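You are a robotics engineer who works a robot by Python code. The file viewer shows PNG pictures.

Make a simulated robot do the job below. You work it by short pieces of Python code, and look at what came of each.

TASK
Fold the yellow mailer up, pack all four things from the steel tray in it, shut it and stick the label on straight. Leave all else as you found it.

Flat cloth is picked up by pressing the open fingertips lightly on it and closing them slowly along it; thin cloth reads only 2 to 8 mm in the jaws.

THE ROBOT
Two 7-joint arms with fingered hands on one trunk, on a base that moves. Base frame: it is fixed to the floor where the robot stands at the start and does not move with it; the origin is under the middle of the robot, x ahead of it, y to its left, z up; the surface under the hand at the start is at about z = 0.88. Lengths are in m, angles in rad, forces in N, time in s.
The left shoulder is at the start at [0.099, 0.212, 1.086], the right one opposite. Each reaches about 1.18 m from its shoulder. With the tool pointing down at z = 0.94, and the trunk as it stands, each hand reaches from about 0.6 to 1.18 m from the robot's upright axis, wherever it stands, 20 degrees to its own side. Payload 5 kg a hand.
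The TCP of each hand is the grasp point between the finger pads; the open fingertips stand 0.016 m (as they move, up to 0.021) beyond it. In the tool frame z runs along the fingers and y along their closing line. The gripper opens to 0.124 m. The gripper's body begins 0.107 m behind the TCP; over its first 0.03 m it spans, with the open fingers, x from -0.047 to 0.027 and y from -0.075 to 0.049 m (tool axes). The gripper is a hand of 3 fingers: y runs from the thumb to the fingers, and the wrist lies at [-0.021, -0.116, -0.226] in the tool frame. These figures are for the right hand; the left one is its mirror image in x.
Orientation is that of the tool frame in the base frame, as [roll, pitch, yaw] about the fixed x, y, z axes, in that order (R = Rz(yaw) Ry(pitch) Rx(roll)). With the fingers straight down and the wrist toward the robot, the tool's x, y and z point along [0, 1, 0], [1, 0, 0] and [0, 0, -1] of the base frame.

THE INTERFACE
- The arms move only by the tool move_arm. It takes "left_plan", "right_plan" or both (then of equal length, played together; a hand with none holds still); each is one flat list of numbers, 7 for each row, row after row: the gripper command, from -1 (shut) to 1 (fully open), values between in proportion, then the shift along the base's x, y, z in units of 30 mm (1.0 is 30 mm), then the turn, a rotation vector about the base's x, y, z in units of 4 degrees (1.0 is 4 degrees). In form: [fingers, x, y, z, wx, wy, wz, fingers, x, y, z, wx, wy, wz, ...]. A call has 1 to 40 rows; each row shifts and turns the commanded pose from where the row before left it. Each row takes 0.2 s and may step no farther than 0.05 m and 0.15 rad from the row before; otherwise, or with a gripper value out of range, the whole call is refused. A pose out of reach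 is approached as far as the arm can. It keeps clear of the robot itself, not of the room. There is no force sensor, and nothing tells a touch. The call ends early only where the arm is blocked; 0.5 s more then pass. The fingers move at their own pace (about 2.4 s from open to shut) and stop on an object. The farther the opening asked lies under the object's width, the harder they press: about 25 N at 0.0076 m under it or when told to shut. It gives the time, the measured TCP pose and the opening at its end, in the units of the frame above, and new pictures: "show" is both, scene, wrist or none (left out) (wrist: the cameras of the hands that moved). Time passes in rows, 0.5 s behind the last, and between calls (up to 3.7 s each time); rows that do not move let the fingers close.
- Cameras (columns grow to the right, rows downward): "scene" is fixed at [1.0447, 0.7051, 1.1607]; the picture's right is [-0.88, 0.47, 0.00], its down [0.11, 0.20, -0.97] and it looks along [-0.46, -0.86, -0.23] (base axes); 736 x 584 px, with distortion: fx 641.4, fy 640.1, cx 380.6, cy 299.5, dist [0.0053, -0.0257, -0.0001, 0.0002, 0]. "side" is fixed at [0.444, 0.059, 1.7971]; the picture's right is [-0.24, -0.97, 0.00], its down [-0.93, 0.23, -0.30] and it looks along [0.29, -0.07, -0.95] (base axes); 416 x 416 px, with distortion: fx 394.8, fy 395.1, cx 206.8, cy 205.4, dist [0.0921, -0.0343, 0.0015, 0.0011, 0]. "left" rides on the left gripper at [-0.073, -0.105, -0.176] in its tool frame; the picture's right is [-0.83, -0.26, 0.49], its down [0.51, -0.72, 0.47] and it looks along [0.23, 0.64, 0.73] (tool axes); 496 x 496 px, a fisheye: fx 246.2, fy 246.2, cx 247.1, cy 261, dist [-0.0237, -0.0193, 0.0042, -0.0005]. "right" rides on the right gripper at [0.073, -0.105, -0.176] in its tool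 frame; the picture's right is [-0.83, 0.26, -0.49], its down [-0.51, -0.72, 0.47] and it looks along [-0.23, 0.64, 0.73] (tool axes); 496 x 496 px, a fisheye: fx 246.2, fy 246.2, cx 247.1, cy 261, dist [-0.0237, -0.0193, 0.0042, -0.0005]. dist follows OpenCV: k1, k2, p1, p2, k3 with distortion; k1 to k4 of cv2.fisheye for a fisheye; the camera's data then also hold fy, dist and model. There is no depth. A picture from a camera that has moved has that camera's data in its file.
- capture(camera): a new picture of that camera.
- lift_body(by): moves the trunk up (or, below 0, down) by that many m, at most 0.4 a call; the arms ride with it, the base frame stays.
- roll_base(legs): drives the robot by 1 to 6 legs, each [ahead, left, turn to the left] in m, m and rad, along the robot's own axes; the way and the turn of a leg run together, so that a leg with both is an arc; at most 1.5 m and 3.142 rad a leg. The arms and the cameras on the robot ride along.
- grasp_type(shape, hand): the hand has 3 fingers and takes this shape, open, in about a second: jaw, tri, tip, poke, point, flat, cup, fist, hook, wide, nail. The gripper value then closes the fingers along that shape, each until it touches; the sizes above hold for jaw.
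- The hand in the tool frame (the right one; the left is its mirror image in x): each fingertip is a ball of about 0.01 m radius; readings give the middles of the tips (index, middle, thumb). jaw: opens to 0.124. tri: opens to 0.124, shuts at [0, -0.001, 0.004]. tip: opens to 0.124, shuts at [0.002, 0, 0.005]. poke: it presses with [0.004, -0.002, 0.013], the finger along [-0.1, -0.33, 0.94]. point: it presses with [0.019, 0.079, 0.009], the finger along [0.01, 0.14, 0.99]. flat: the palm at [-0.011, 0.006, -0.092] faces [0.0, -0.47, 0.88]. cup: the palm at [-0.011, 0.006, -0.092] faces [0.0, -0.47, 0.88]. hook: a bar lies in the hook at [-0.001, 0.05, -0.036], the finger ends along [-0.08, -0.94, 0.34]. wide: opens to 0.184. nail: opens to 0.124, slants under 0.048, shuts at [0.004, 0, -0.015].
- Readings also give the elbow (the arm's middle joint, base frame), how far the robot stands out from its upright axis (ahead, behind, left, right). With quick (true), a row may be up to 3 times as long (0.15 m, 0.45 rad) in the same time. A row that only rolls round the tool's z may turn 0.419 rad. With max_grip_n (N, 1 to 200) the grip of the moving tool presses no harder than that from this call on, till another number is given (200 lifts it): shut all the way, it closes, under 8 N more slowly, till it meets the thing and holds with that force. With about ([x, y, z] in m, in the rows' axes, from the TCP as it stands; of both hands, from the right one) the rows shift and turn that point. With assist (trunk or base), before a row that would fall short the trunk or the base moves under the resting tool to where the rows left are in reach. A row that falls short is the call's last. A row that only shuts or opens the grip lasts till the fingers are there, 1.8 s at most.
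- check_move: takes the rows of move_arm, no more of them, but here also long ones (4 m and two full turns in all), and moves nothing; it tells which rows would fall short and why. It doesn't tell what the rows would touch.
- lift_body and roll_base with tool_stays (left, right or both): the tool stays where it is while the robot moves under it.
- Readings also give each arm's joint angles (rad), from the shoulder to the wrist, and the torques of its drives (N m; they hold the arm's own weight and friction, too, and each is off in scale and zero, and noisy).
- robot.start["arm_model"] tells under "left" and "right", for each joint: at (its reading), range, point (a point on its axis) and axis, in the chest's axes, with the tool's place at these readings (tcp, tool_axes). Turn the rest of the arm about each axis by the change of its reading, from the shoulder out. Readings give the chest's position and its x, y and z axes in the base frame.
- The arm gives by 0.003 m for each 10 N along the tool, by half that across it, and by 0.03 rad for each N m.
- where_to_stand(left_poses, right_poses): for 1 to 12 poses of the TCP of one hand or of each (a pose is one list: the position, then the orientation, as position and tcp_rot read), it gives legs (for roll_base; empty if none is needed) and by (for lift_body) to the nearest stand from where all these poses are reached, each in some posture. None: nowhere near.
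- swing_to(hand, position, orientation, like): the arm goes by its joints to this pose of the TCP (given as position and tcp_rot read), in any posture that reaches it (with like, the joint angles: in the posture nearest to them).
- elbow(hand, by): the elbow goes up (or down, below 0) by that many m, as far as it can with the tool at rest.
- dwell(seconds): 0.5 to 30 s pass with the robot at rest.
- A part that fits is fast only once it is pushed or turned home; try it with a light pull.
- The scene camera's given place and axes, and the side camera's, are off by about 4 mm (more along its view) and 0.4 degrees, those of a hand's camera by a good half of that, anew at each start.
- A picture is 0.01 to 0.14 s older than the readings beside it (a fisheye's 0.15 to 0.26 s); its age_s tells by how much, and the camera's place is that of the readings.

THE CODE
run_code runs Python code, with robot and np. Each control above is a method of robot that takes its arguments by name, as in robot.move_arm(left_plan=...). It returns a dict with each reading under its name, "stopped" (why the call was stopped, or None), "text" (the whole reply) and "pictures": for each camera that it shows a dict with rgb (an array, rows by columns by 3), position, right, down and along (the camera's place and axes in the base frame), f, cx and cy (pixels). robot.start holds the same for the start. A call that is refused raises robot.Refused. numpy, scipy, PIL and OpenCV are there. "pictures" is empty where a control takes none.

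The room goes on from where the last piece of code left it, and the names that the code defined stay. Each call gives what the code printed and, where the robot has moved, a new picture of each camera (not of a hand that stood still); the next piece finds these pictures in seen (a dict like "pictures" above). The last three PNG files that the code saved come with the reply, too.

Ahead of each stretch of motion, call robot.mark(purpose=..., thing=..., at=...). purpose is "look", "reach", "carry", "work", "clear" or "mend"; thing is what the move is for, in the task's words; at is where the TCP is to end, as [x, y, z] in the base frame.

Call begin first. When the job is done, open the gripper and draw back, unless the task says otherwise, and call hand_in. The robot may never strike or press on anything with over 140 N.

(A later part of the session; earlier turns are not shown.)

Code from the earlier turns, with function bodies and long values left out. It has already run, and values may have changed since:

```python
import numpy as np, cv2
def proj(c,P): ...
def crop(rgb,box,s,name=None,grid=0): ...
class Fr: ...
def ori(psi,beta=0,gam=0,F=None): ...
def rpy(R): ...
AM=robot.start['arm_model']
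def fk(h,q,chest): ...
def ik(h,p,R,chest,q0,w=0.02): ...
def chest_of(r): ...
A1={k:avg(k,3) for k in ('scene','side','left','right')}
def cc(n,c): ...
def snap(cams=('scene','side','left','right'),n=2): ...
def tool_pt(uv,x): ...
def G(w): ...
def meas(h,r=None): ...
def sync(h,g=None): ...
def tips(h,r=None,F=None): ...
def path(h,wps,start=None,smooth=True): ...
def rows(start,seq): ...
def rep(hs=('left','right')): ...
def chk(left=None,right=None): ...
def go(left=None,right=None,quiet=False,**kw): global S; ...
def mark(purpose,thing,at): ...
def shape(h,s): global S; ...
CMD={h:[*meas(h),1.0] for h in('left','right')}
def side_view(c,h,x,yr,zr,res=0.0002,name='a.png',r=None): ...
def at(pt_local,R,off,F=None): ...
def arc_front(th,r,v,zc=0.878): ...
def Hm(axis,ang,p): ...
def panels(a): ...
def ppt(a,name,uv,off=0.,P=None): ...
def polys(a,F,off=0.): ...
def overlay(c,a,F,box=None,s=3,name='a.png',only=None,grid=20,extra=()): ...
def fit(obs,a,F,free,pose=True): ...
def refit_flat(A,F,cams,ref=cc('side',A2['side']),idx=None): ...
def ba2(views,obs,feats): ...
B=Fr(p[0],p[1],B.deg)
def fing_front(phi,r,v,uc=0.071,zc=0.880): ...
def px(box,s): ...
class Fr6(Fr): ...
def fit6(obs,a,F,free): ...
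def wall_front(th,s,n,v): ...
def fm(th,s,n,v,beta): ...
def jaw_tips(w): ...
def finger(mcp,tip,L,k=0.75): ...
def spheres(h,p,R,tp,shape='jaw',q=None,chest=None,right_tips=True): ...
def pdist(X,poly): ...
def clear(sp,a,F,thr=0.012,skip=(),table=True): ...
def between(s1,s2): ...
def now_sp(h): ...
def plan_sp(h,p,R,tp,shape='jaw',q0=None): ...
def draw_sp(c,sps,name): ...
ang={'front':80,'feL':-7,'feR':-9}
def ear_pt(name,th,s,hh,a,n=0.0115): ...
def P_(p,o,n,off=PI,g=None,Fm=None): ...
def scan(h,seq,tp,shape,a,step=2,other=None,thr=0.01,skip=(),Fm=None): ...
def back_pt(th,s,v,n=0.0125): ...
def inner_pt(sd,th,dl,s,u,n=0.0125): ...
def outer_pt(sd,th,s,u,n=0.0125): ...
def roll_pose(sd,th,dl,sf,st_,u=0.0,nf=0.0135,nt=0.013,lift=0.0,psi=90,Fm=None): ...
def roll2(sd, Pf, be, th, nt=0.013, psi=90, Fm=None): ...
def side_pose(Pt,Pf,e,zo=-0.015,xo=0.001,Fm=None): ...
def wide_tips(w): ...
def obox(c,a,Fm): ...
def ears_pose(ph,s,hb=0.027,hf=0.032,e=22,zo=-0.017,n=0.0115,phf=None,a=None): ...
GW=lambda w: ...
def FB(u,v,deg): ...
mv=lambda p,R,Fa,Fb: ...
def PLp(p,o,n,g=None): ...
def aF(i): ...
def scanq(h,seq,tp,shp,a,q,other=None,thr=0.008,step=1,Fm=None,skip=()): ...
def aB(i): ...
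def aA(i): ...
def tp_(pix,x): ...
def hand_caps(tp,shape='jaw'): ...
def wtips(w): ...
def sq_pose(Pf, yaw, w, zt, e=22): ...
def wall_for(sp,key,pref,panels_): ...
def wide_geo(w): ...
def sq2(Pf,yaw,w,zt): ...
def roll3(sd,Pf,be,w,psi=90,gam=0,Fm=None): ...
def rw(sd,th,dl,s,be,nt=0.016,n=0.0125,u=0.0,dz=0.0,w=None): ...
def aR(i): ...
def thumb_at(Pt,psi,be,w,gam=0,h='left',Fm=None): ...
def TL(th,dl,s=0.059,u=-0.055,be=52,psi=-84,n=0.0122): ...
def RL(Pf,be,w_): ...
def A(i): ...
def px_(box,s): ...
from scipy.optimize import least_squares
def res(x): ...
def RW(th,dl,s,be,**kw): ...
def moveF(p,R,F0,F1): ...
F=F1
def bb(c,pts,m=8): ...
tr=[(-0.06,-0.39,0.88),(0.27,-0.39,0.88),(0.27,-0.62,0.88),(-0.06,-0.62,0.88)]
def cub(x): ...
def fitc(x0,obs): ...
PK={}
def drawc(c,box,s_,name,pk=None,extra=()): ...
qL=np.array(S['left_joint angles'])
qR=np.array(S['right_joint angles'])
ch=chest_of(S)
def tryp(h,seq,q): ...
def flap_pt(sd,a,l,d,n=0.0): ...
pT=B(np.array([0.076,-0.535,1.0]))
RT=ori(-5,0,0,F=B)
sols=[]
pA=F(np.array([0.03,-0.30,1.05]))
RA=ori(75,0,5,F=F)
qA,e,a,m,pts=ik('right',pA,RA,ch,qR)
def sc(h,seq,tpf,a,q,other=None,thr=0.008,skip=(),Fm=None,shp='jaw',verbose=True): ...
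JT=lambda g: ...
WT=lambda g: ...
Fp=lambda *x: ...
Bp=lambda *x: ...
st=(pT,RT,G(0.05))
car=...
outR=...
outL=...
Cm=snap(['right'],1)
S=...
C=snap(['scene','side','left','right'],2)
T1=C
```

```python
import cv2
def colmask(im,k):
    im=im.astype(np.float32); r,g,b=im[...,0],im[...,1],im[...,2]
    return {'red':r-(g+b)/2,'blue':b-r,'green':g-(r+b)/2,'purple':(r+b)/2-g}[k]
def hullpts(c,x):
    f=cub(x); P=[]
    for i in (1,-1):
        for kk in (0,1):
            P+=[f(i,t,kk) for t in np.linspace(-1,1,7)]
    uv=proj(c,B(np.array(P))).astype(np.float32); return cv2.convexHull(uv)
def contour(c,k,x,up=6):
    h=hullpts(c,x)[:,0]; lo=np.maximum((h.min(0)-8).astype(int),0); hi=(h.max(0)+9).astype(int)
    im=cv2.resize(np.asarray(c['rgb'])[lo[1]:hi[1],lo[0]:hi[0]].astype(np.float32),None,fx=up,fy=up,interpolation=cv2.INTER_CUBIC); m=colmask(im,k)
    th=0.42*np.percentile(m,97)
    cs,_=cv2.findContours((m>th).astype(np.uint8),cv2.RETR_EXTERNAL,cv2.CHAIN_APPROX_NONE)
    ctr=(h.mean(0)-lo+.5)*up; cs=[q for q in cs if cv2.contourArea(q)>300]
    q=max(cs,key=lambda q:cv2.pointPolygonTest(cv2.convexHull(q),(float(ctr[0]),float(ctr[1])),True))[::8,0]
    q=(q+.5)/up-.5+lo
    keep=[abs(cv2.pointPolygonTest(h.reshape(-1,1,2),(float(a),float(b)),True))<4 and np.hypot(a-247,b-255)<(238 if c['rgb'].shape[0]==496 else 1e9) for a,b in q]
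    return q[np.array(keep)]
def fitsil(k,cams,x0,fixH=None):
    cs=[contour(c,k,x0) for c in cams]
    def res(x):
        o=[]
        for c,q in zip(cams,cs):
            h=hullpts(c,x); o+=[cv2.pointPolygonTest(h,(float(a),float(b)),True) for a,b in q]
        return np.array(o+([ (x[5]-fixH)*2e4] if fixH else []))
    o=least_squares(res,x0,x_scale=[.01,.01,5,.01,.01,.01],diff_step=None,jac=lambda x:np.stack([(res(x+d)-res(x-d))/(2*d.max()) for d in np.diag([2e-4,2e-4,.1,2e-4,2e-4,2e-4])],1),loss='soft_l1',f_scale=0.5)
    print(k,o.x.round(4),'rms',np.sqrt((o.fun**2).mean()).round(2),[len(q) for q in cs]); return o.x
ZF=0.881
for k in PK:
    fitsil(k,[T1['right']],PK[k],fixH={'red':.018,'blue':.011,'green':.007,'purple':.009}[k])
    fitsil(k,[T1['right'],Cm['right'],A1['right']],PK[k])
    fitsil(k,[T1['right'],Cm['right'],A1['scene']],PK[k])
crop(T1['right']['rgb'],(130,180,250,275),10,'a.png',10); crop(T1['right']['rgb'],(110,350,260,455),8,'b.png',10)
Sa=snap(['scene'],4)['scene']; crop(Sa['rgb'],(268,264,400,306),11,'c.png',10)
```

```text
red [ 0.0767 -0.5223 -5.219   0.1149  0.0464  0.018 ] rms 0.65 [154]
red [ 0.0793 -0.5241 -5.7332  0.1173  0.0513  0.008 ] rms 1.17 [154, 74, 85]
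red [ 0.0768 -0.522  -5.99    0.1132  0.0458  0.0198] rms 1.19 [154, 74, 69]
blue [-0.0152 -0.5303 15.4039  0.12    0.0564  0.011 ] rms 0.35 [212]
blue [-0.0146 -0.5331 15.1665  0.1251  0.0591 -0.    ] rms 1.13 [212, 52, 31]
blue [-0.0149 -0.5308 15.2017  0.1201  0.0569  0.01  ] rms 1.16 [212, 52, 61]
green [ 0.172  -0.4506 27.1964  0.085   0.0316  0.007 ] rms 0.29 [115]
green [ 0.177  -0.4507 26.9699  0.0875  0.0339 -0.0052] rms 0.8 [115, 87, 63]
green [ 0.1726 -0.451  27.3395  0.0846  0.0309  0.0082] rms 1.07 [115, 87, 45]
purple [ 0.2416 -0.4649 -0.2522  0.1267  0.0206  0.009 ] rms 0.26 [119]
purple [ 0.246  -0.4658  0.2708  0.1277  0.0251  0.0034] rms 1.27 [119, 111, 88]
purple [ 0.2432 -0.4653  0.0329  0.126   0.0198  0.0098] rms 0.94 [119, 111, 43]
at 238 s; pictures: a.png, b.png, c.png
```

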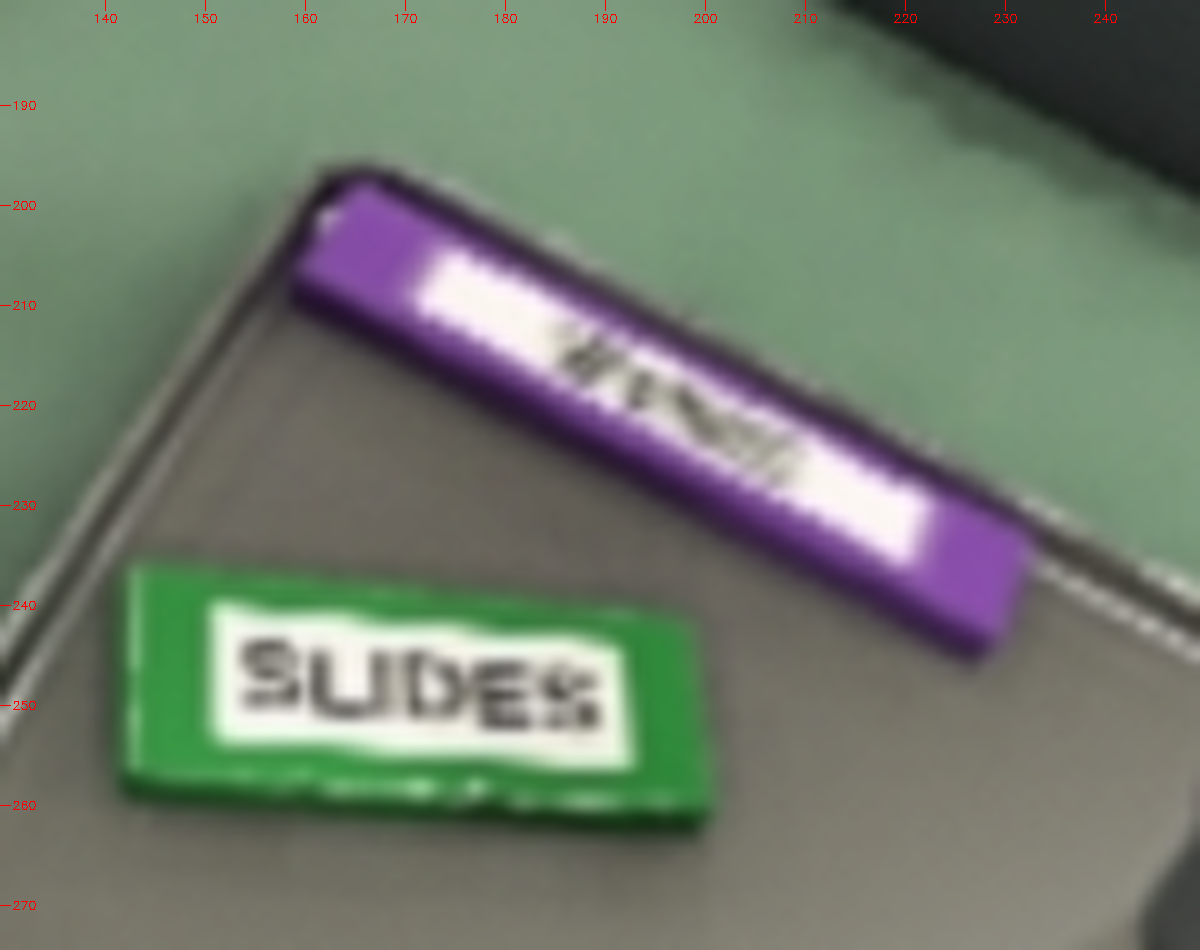

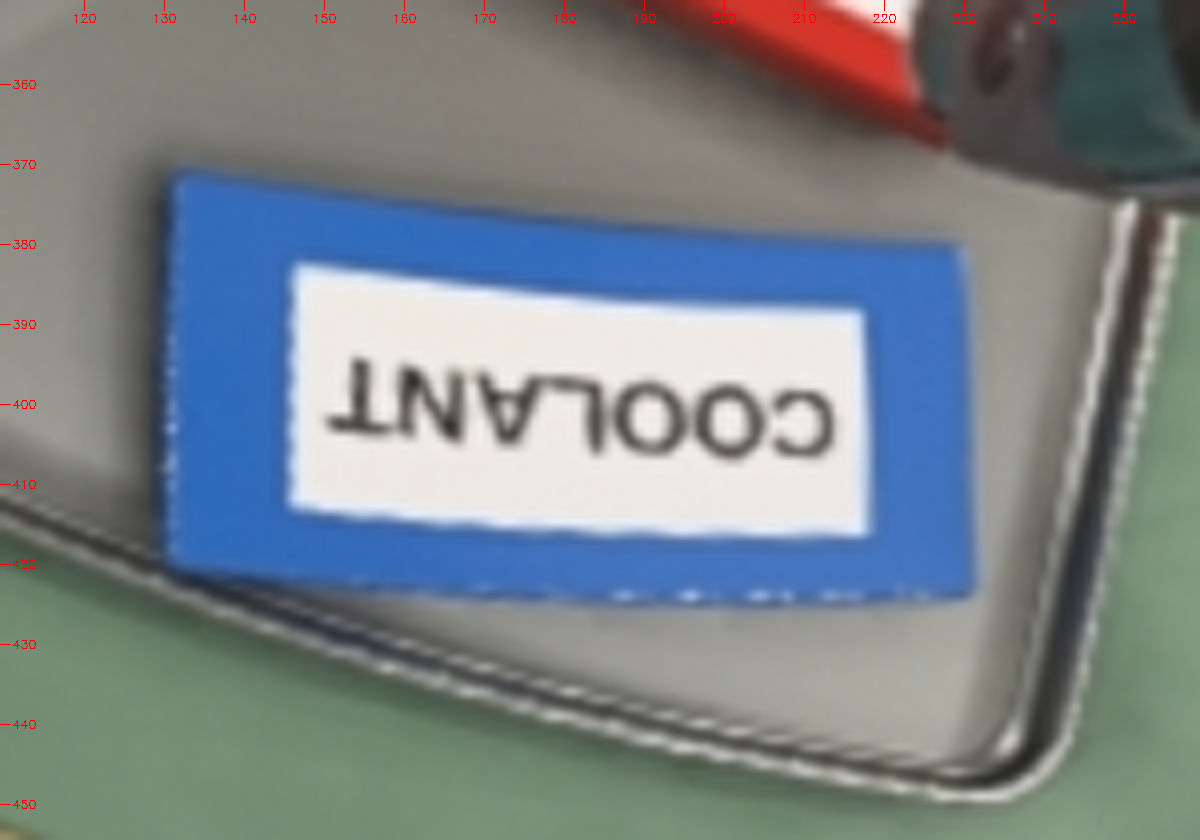

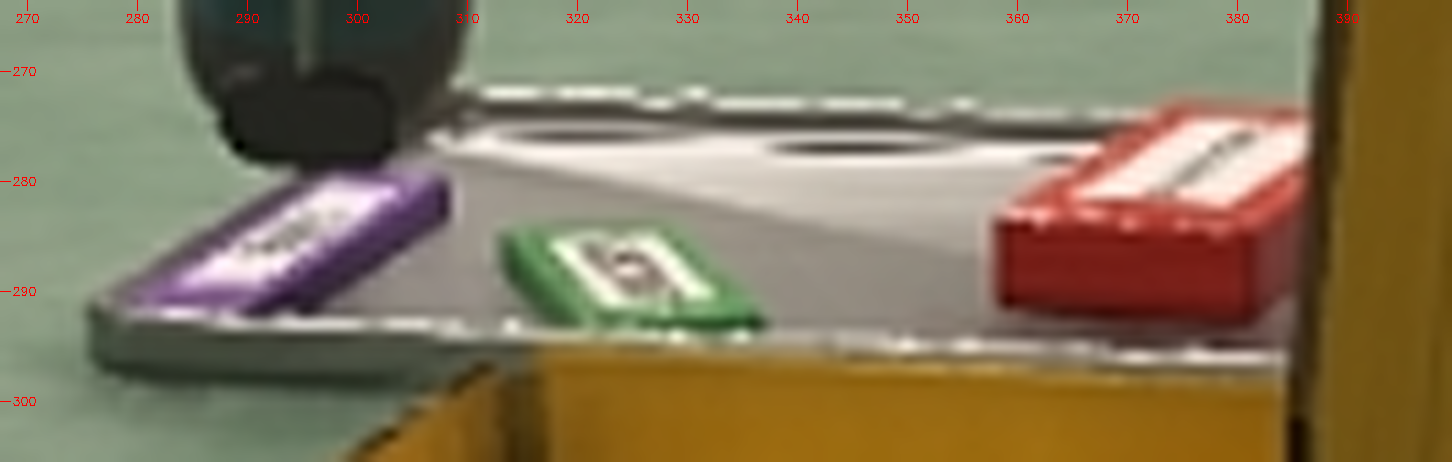

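```python
PK['red']=np.array([0.0768,-0.5222,-5.5,0.115,0.0462,0.018]); PK['blue']=np.array([-0.015,-0.5305,15.3,0.120,0.0565,0.011])
PK['green']=np.array([0.1723,-0.4507,27.2,0.085,0.0313,0.007]); PK['purple']=np.array([0.2422,-0.465,0,0.1265,0.0205,0.009])
ang['back']=84
def gpos(k,off,z):
    u,v,a=PK[k][:3]; a=np.radians(a); return Bp(u+off*np.sin(a),v-off*np.cos(a),z)
UP=np.array([0,0,1.])
pg=gpos('red',0.016,0.899); Rg=ori(PK['red'][2],0,0)
sq=path('right',[(pg+0.03*UP,Rg,G(0.060),3),(pg,Rg,G(0.060),3)])
mark('reach','red pack (blood tubes)',pg)
r=go(right=sq+[(pg,Rg,-1)]*3,max_grip_n=12)
print(tips('right'))
wd=S['right_grip_width']
if abs(wd-0.046)<0.006:
    car=path('right',[(pg+0.05*UP,Rg,None,3),(Bp(0.066,-0.44,1.01),ori(25,0,0),None,5),(Fp(0.03,-0.22,1.02),ori(76,0,2,F=F),None,7),(Fp(0.014,-0.03,1.0),ori(90,0,1,F=F),None,6),(Fp(0.012,0,0.965),ori(90,0,0,F=F),None,3)])
    sc('right',car,lambda g:jaw_tips(0.046),ang,np.array(S['right_joint angles']),now_sp('left'),thr=0.012,skip=('base',))
    mark('carry','red pack (blood tubes)',Fp(0.012,0,0.9))
    r=go(right=car)
    C=snap(['side','left','right'],1)
    overlay(C['right'],ang,F,(60,120,400,440),3,'a.png'); overlay(C['left'],ang,F,(220,60,360,310),4,'b.png')
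```

```text
t 240.3
right tcp [ 0.076  -0.5374  0.8997] err mm [0.7 0.7 0.7] rot [-0.2 -0.1  0.2] w 0.0464 jaw
   tips [[0.107, -0.5312, 0.8946], [0.105, -0.5561, 0.8947], [0.0401, -0.5343, 0.8959]] tool [[0.0091, 0.0303, 0.0051], [-0.0159, 0.0307, 0.0051], [-0.0002, -0.036, 0.0037]]
   q [1.796, 1.251, -1.984, 1.597, 1.037, -0.585, 0.81] tq [32.06, 3.13, 18.34, 0.62, -0.46, -0.09, -0.1]
[[ 0.107  -0.5312  0.8946]
 [ 0.105  -0.5561  0.8947]
 [ 0.0401 -0.5343  0.8959]]
end q [ 1.76  0.62 -1.78  1.61  1.95 -0.8  -0.78] elbow [-0.22 -0.46  1.3 ]
t 245.5
right tcp [ 0.032  -0.0012  0.9651] err mm [ 0.  -1.2  0.1] rot [0.3 0.1 0.1] w 0.0441 jaw
   tips [[0.0228, 0.0291, 0.9601], [0.0467, 0.0298, 0.9598], [0.0318, -0.0351, 0.9619]] tool [[0.0091, 0.0303, 0.0051], [-0.0148, 0.0309, 0.0054], [0.0003, -0.034, 0.003]]
   q [1.777, 0.623, -1.796, 1.613, 1.97, -0.796, -0.796] tq [47.39, 2.16, 21.94, 2.69, 0.47, 0.2, -0.02]
at 246 s; pictures: scene, right, side, a.png, b.png
```

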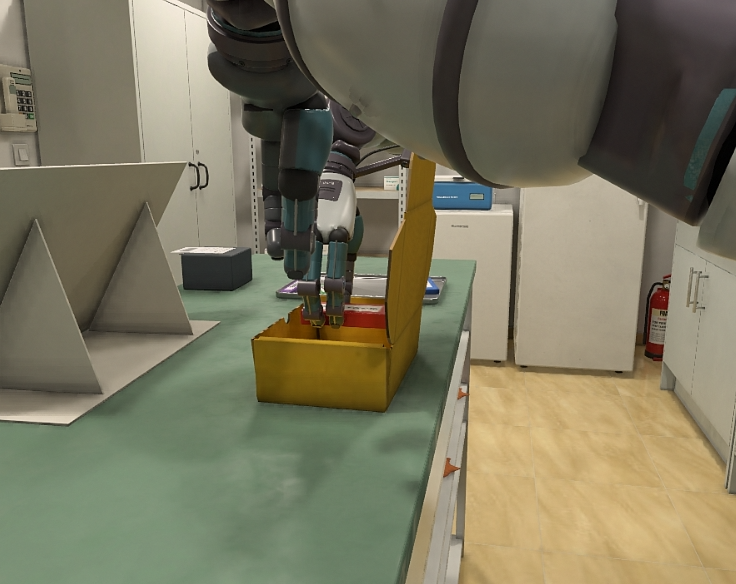

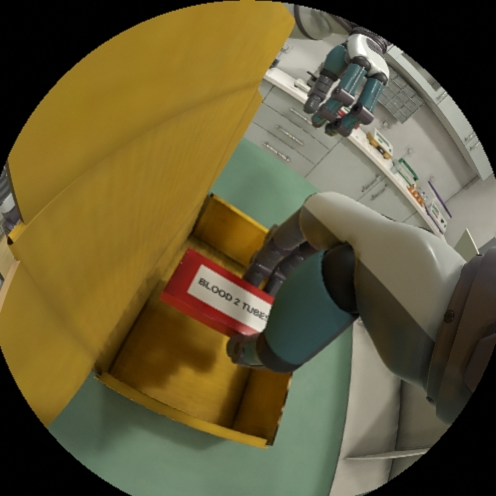

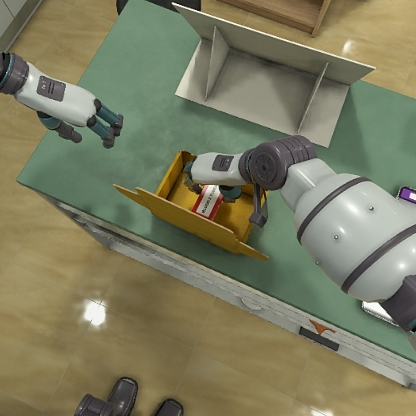

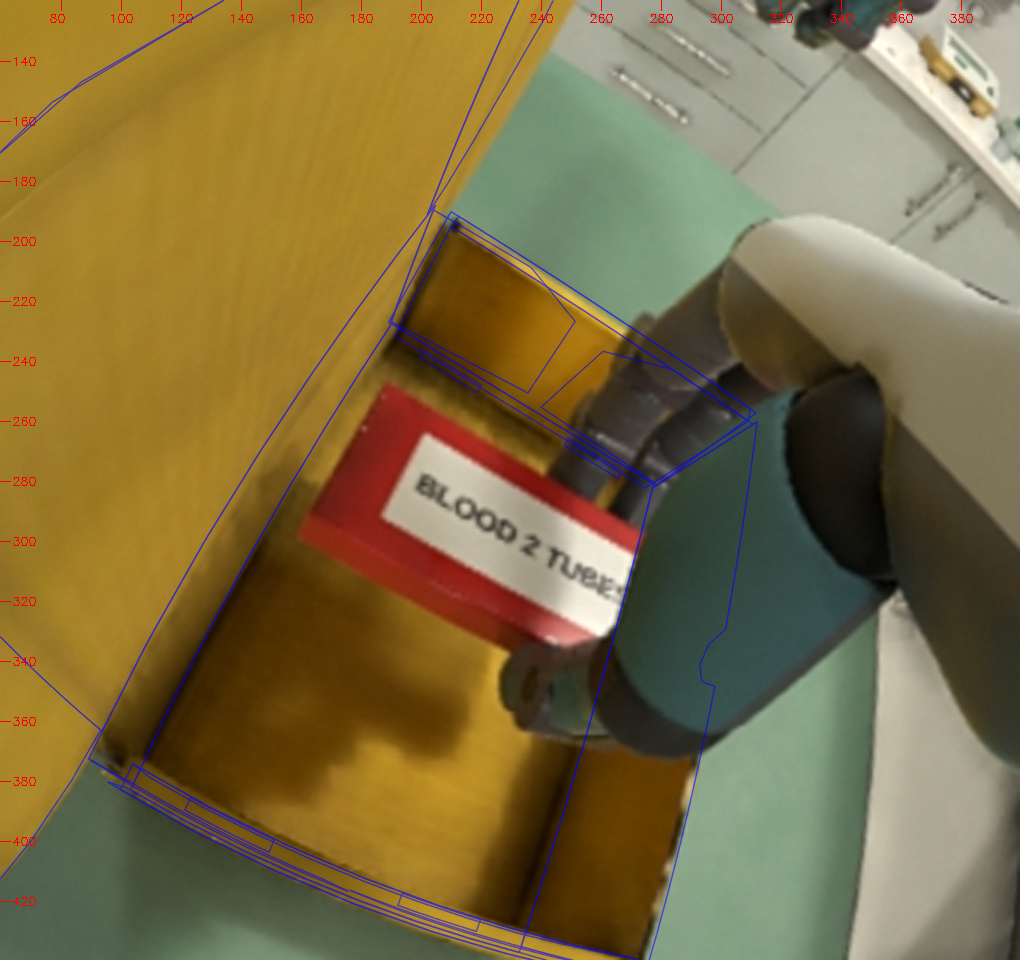

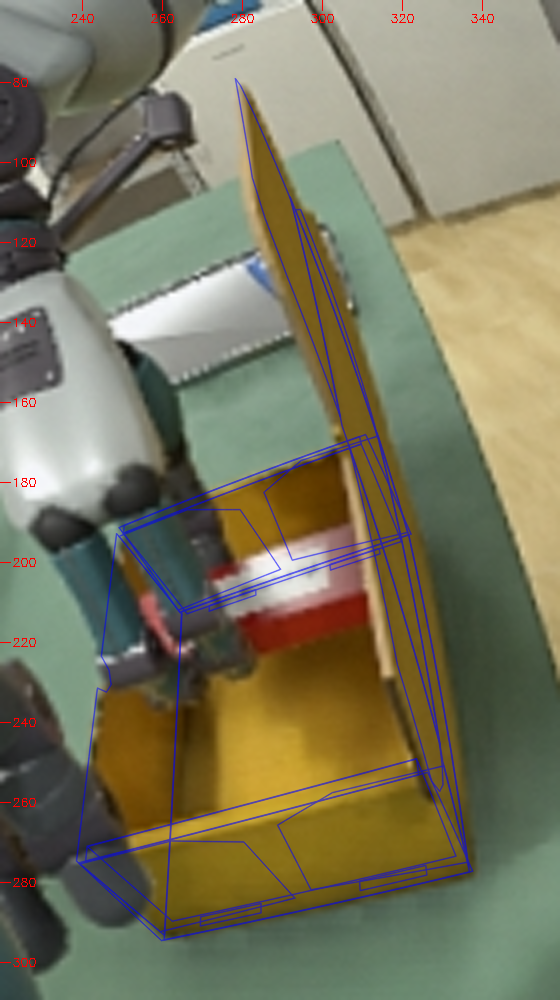

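```python
ang['front']=89
R90=ori(90,0,0,F=F); pp=Fp(0.012,0,0.9003)
mark('carry','red pack (blood tubes)',pp)
r=go(right=path('right',[(pp+0.015*UP,R90,None,3),(pp,R90,None,2)])+[(pp,R90,G(0.066))]*2)
def e1(k): a=np.radians(PK[k][2]); return B.R@np.array([np.cos(a),np.sin(a),0])
pg=gpos('blue',0.028,0.8968)+0.0058*e1('blue'); Rg=ori(PK['blue'][2],0,0)
back=path('right',[(Fp(0.014,-0.003,0.965),R90,None,3),(Fp(0.02,-0.06,1.0),ori(89,0,1,F=F),None,3),(Fp(0.02,-0.24,1.02),ori(74,0,2,F=F),None,5),(Bp(0.01,-0.47,0.99),ori(32,0,0),None,6),(pg+0.045*UP,Rg,G(0.066),4)])
sc('right',back,JT,ang,np.array(S['right_joint angles']),now_sp('left'),thr=0.010,skip=('base',))
mark('reach','blue pack (coolant)',pg)
r=go(right=back)
C=snap(['side','left','right'],2)
x=fitsil('blue',[C['right']],PK['blue'],fixH=0.011)
tp=[pg+Rg@np.array(t) for t in S['right_fingertips']]
drawc(C['right'],(90,230,330,440),4,'a.png',{'blue':PK['blue']},extra=tp); overlay(C['left'],ang,F,(220,160,360,310),6,'b.png')
```

```text
t 248.0
right tcp [0.0317 0.     0.8996] err mm [-0.3  0.  -0.7] rot [0.3 0.1 0.1] w 0.0645 jaw
   tips [[0.0221, 0.0421, 0.8949], [0.047, 0.0422, 0.8946], [0.032, -0.0434, 0.8961]] tool [[0.0095, 0.0421, 0.0049], [-0.0154, 0.0421, 0.0052], [-0.0002, -0.0434, 0.0033]]
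   q [1.702, 0.593, -1.831, 1.553, 1.963, -0.73, -0.859] tq [47.88, 1.93, 20.04, 3.05, 0.52, 0.04, -0.11]
end q [ 1.85  1.45 -1.95  1.71  1.5  -0.56  0.03] elbow [-0.53 -0.69  1.33]
t 252.6
right tcp [-0.0019 -0.5575  0.9417] err mm [ 0.1 -1.5 -0.1] rot [0.1 0.1 0.1] w 0.0646 jaw
   tips [[0.0361, -0.5371, 0.9368], [0.0427, -0.5611, 0.9364], [-0.0437, -0.5692, 0.9384]] tool [[0.0095, 0.0421, 0.0049], [-0.0154, 0.0421, 0.0052], [-0.0002, -0.0434, 0.0033]]
   q [1.794, 1.452, -1.887, 1.702, 1.51, -0.567, 0.01] tq [25.86, 3.12, 21.46, 2.08, 0.03, 0.45, 0.01]
blue [-0.0111 -0.5311 14.0928  0.1182  0.0535  0.011 ] rms 0.56 [128]
at 253 s; pictures: scene, right, side, a.png, b.png
```

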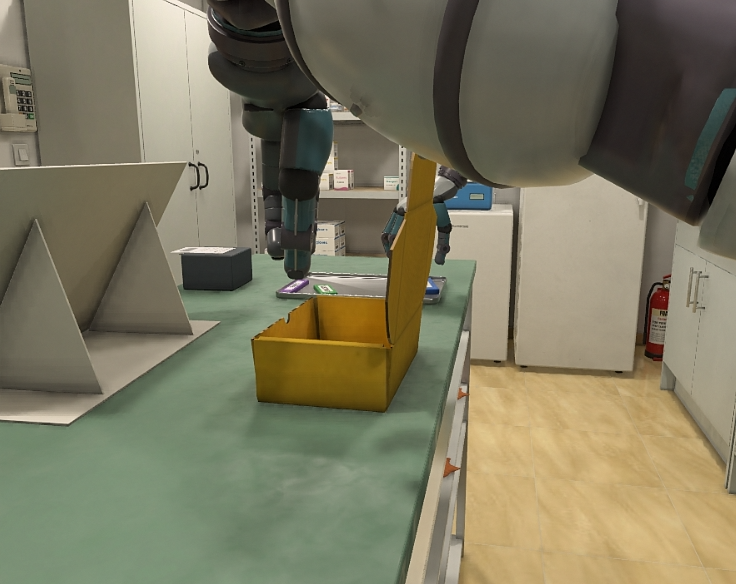

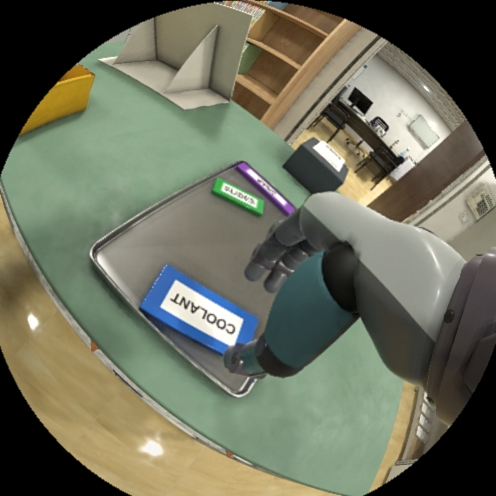

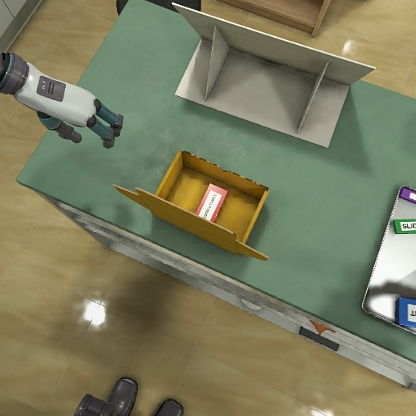

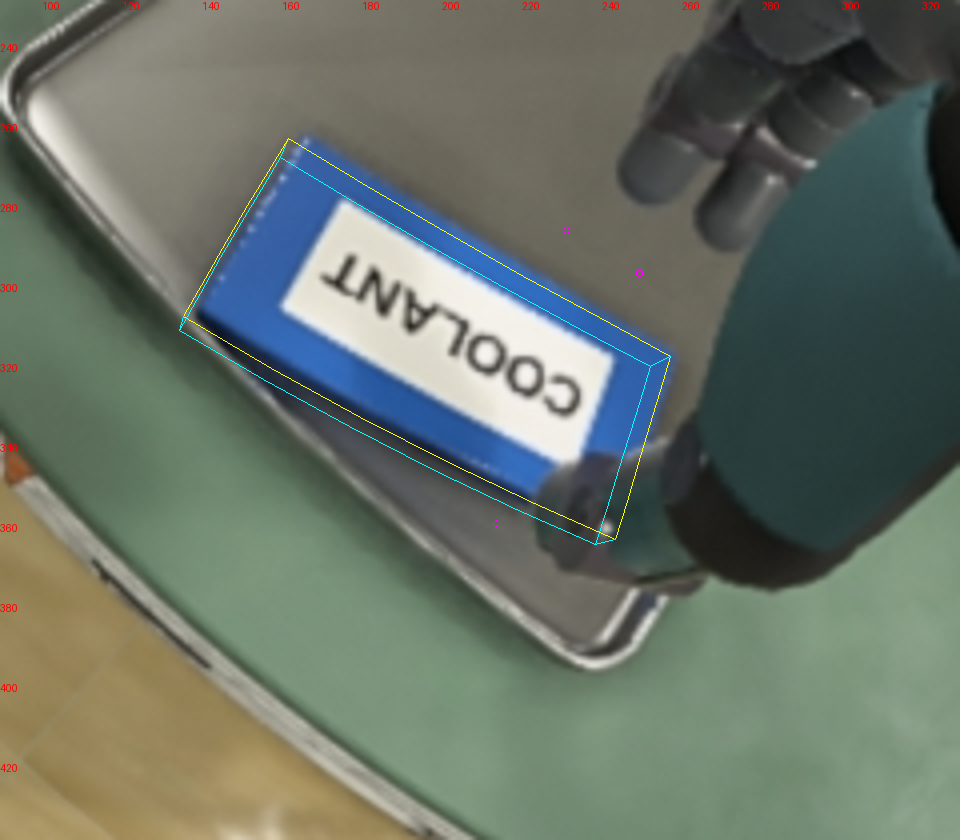

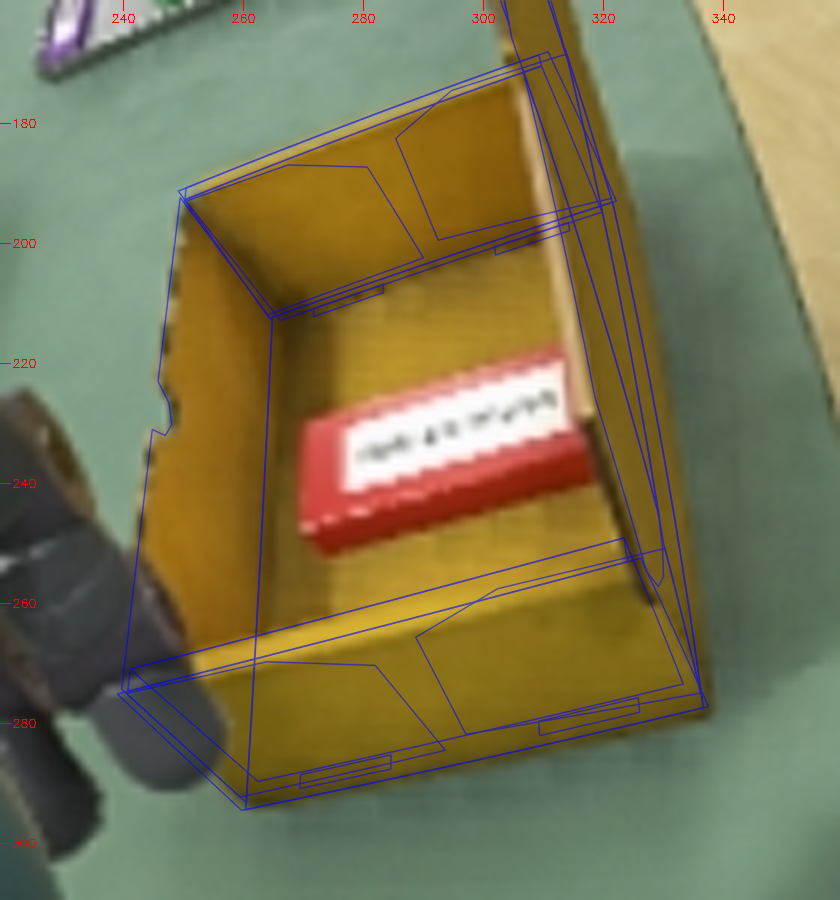

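```python
pg=pg+0.0008*e1('blue')
mark('reach','blue pack (coolant)',pg)
r=go(right=path('right',[(pg+0.012*UP,Rg,None,2),(pg,Rg,None,2)])+[(pg,Rg,-1)]*3,max_grip_n=15)
C=snap(['right','side'],1)
drawc(C['right'],(110,200,330,420),4,'a.png',{'blue':PK['blue']})
wd=S['right_grip_width']
if abs(wd-0.056)<0.006:
    mark('carry','blue pack (coolant)',Fp(0.023,0,0.917))
    r=go(right=path('right',[(pg+0.012*UP+0.002*e1('blue'),Rg,None,2),(pg+0.04*UP+0.006*e1('blue'),Rg,None,2)]))
    C=snap(['right','side','scene'],1)
    drawc(C['right'],(110,200,330,420),4,'b.png',{'blue':PK['blue']}); crop(C['scene']['rgb'],(380,230,480,320),8,'c.png',10)
```

```text
t 254.8
right tcp [-0.0013 -0.5566  0.9003] err mm [-0.1 -0.9  3.5] rot [ 0.  -0.1  0.2] w 0.0535 jaw
   tips [[0.0301, -0.5382, 0.8955], [0.036, -0.5621, 0.8949], [-0.0393, -0.5679, 0.8964]] tool [[0.0094, 0.0352, 0.0049], [-0.0152, 0.0345, 0.0055], [-0.0008, -0.0396, 0.0038]]
   q [1.819, 1.415, -2.002, 1.665, 1.51, -0.466, 0.016] tq [22.92, 2.27, 15.71, 1.82, 0.0, -0.09, -0.06]
t 256.2
right tcp [ 0.0043 -0.5554  0.9364] err mm [-0.2 -1.2 -0.4] rot [-0.2 -0.   0.2] w 0.0514 jaw
   tips [[0.0348, -0.5376, 0.9318], [0.0415, -0.5615, 0.9318], [-0.0332, -0.566, 0.933]] tool [[0.009, 0.0341, 0.0045], [-0.0158, 0.0342, 0.0046], [-0.0002, -0.039, 0.0034]]
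   q [1.85, 1.436, -1.953, 1.691, 1.511, -0.552, 0.016] tq [27.17, 1.26, 21.5, 1.84, -0.13, 0.59, 0.11]
at 256 s; pictures: scene, right, side, a.png, b.png, c.png
```

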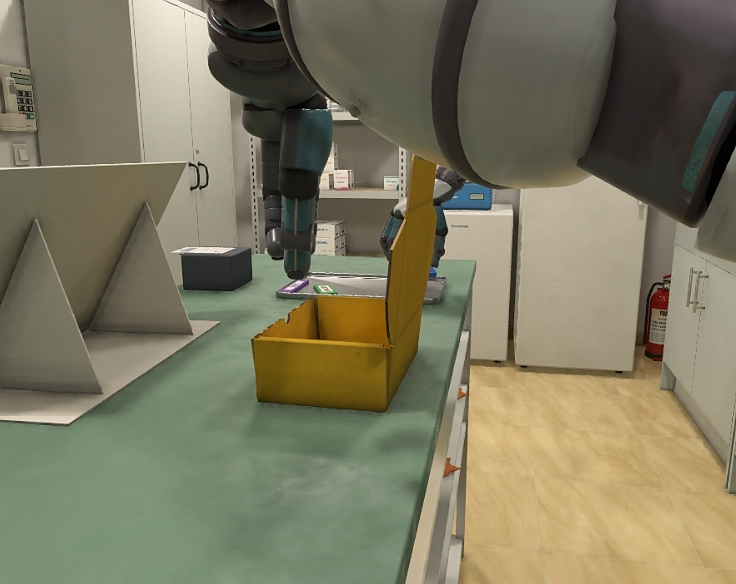

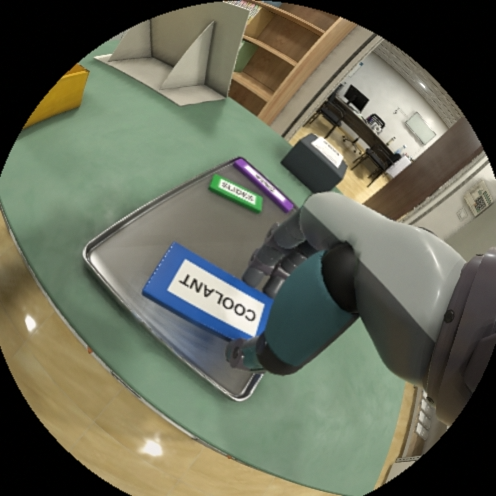

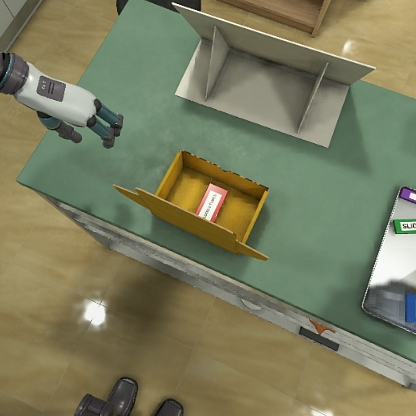

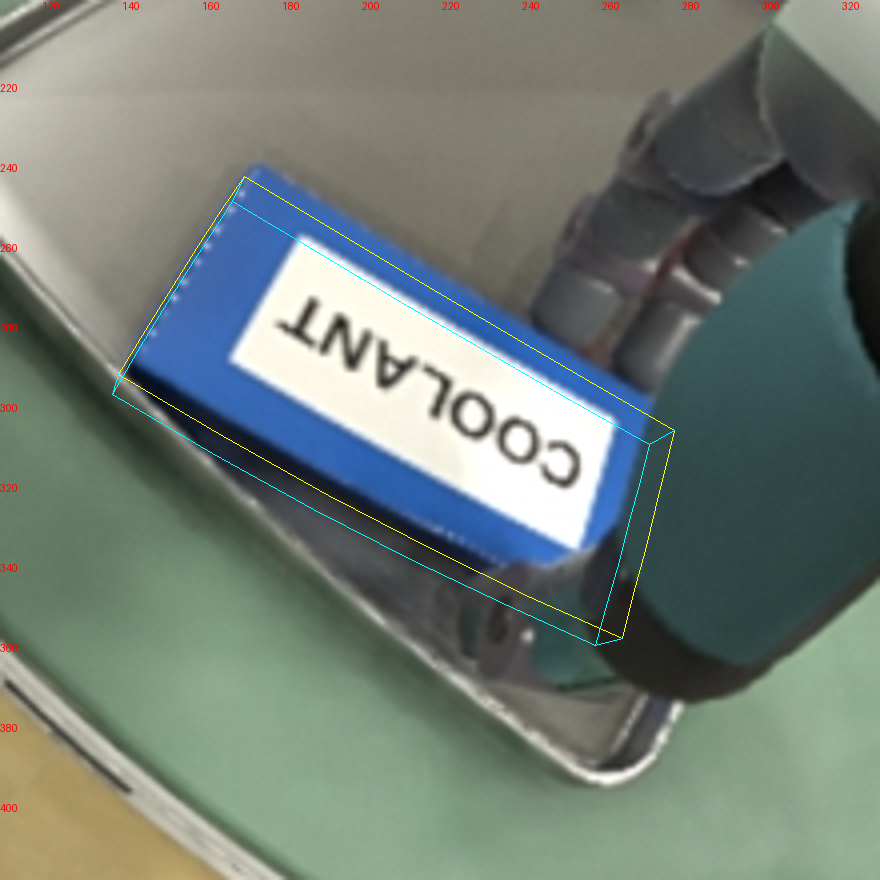

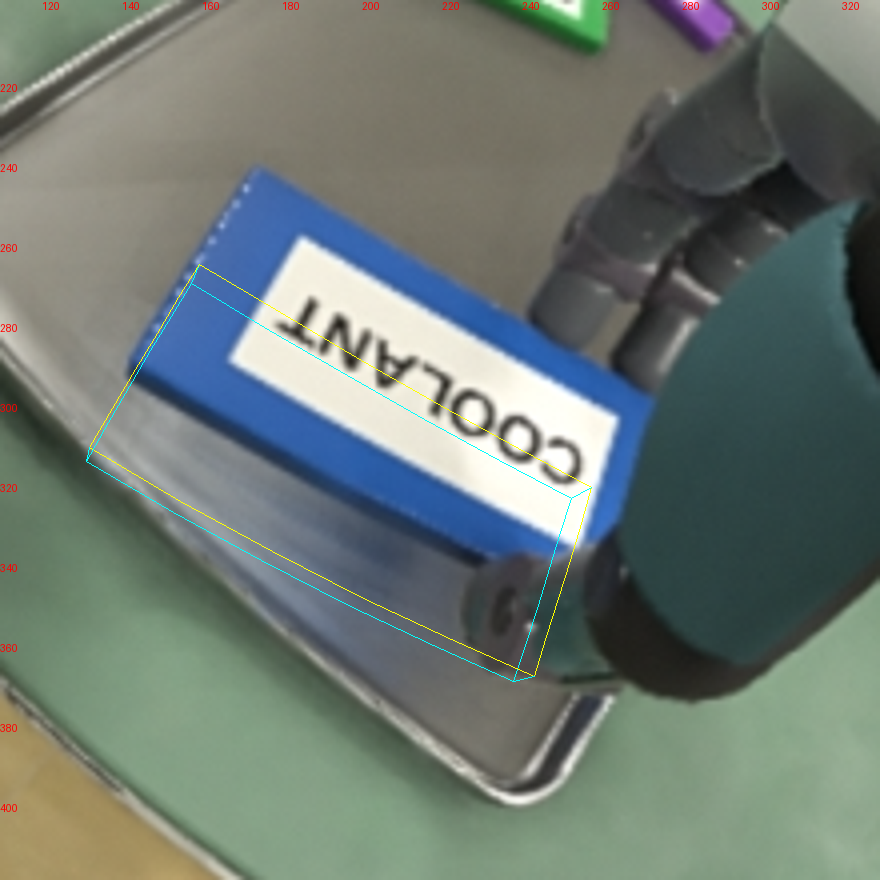

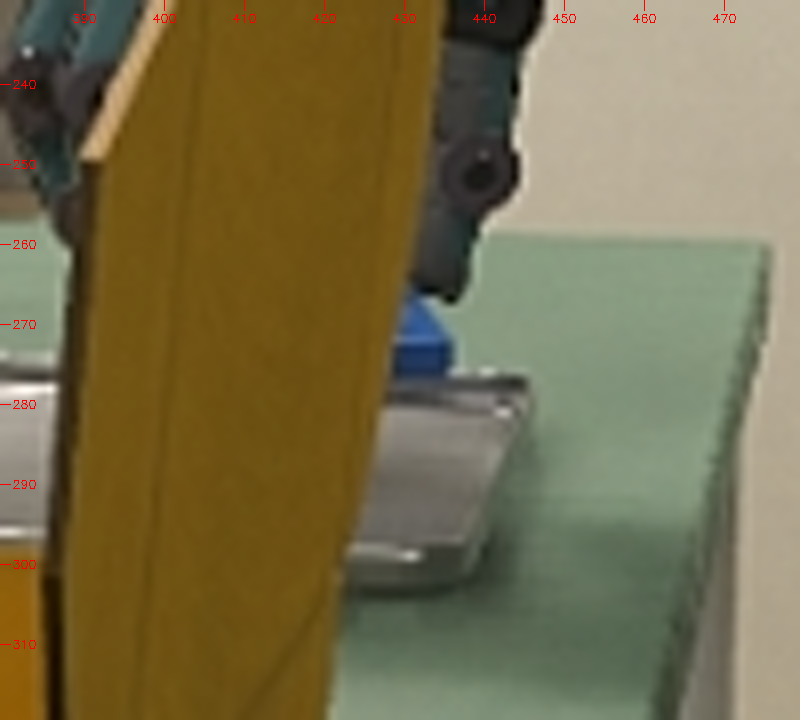

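```python
pp=Fp(0.0235,0.001,0.9190)
car=path('right',[(Bp(0.015,-0.46,1.0),ori(36,0,0),None,5),(Fp(0.03,-0.22,1.02),ori(78,0,2,F=F),None,7),(Fp(0.025,-0.03,1.0),ori(90,0,1,F=F),None,6),(Fp(0.0235,0.001,0.96),R90,None,3),(pp+0.012*UP,R90,None,2),(pp,R90,None,2)])
sc('right',car,lambda g:jaw_tips(0.054),ang,np.array(S['right_joint angles']),now_sp('left'),thr=0.012,skip=('base',))
mark('carry','blue pack (coolant)',pp)
r=go(right=car)
C=snap(['side','left','right'],1)
overlay(C['right'],ang,F,(60,120,400,440),3,'a.png'); overlay(C['left'],ang,F,(220,160,360,310),6,'b.png')
```

```text
end q [ 1.73  0.59 -1.81  1.54  1.97 -0.77 -0.85] elbow [-0.21 -0.45  1.28]
t 261.7
right tcp [0.0426 0.0013 0.9186] err mm [-0.9  0.3 -0.4] rot [-0.1  0.2  0.1] w 0.0518 jaw
   tips [[0.0335, 0.0354, 0.9141], [0.0581, 0.0356, 0.9127], [0.0445, -0.0375, 0.9157]] tool [[0.009, 0.0341, 0.0045], [-0.0156, 0.0343, 0.0058], [-0.0018, -0.0388, 0.003]]
   q [1.73, 0.585, -1.82, 1.539, 1.981, -0.763, -0.855] tq [48.95, 2.05, 21.66, 2.72, 0.49, 0.09, -0.07]
at 262 s; pictures: scene, right, side, a.png, b.png
```

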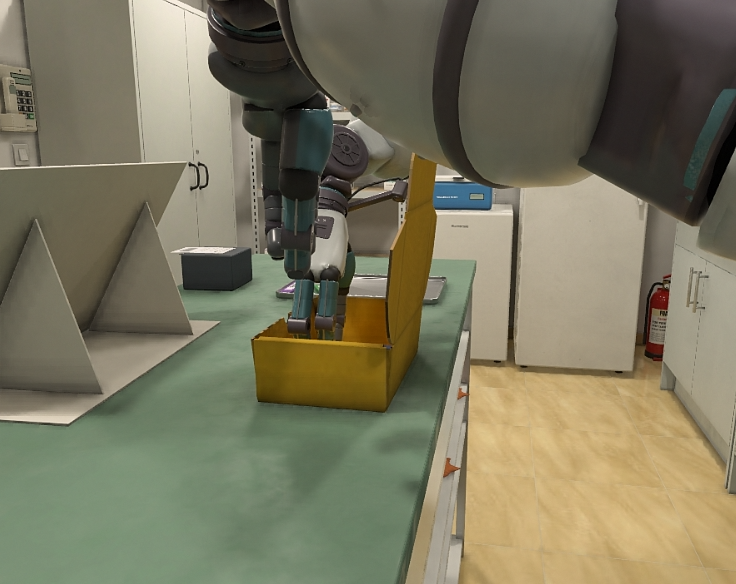

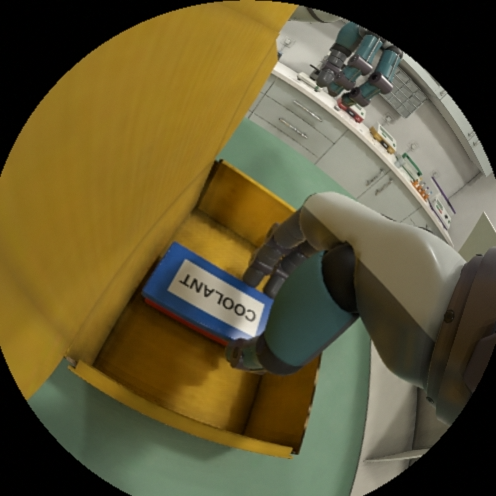

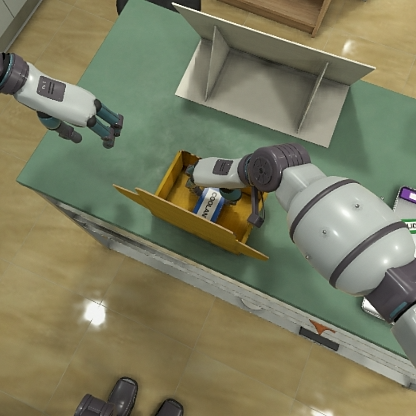

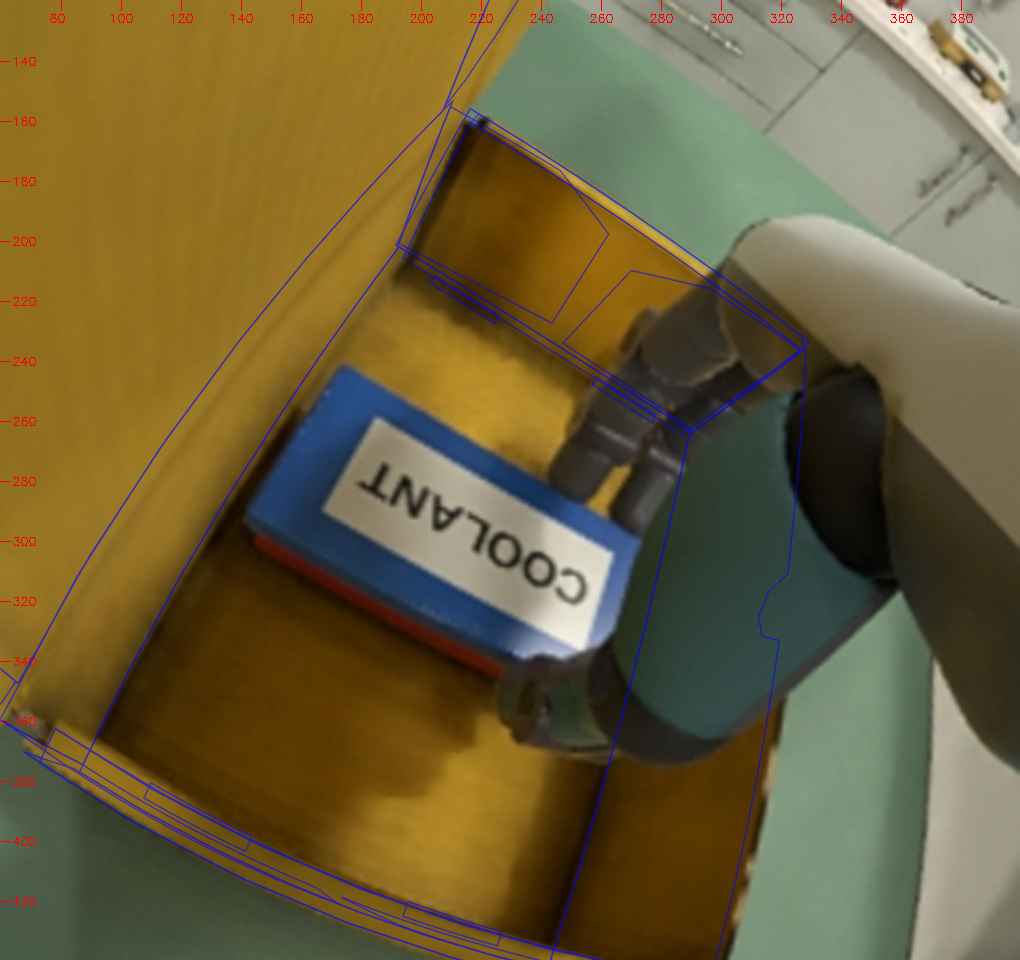

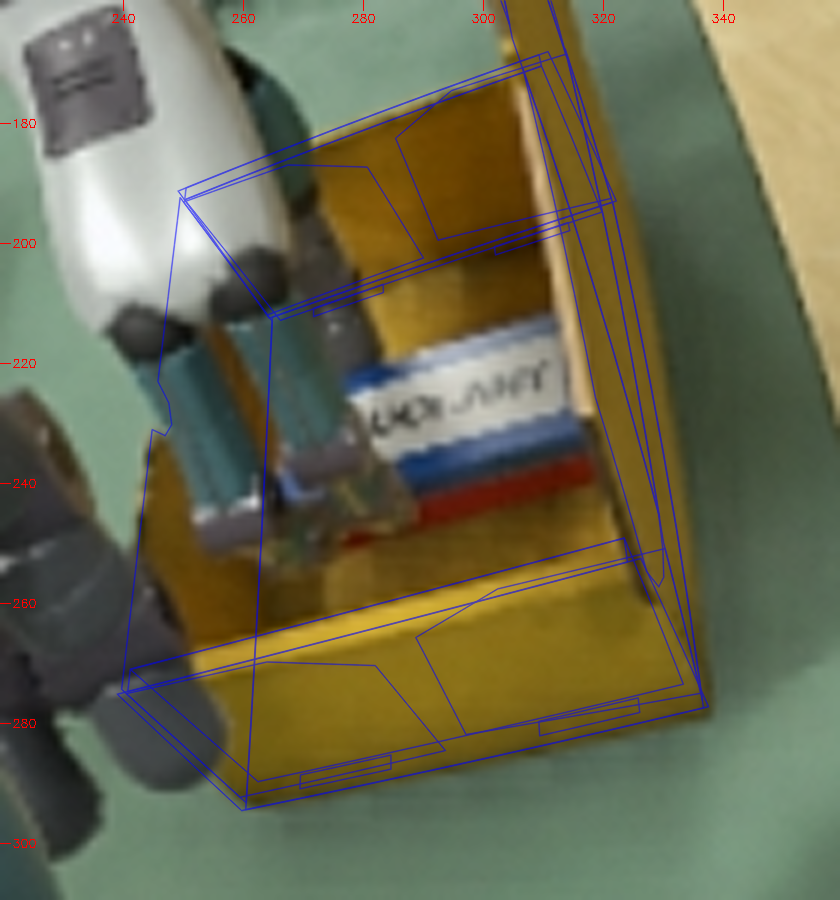

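```python
mark('clear','blue pack (coolant)',Fp(0.03,-0.03,1.0))
r=go(right=[(pp,R90,G(0.07))]*2+path('right',[(Fp(0.025,0,0.965),R90,G(0.08),2),(Fp(0.032,-0.03,1.005),ori(89,0,1,F=F),G(0.11),3)],start=(pp,R90,G(0.07))),quiet=True)
shape('right','nail'); print(S['right_fingertips'],S['right_grip_width'])
Rg=ori(PK['green'][2],0,0); pg=gpos('green',0.0,0.95)-Rg@np.array([0.004,0,0])
back=path('right',[(Fp(0.07,-0.22,1.02),ori(72,0,2,F=F),G(0.041),6),(Bp(0.155,-0.41,0.985),ori(38,0,0),None,6),(pg,Rg,None,3)])
sc('right',back,JT,ang,np.array(S['right_joint angles']),now_sp('left'),thr=0.010,skip=('base',))
mark('reach','green pack (slides)',pg-0.06*UP)
r=go(right=back)
C=snap(['side','scene','right'],2); T2=C
x=fitsil('green',[C['right']],PK['green'],fixH=0.007); x=fitsil('purple',[C['right']],PK['purple'],fixH=0.009)
drawc(C['right'],(130,200,330,400),5,'a.png',{'green':PK['green'],'purple':PK['purple']}); crop(C['scene']['rgb'],(270,200,370,310),9,'b.png',10)
crop(C['right']['rgb'],(180,220,300,340),9,'c.png',10)
```

```text
[[-0.0005, 0.0704, 0.0028], [-0.0132, -0.0036, -0.0545], [0.0, -0.0726, 0.0019]] 0.1224
end q [ 1.82  1.03 -1.92  1.3   1.88 -0.59 -0.34] elbow [-0.35 -0.6   1.32]
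t 269.2
right tcp [ 0.1744 -0.4544  0.9506] err mm [ 0.3 -0.2  0.6] rot [ 0.3 -0.   0.3] w 0.041 nail
   tips [[0.1992, -0.4374, 0.9658], [0.177, -0.4677, 1.0063], [0.1455, -0.4663, 0.9671]] tool [[0.0037, 0.0299, -0.0151], [-0.0127, -0.0037, -0.0558], [0.0029, -0.0311, -0.0166]]
   q [1.817, 1.025, -1.915, 1.292, 1.899, -0.597, -0.365] tq [42.42, 2.65, 19.99, -0.05, 0.14, 0.3, -0.08]
green [ 0.169  -0.445  26.5459  0.068   0.0326  0.007 ] rms 0.35 [106]
purple [ 0.2428 -0.4597 -0.2979  0.1129  0.0217  0.009 ] rms 1.09 [79]
at 269 s; pictures: scene, right, side, a.png, b.png, c.png
```

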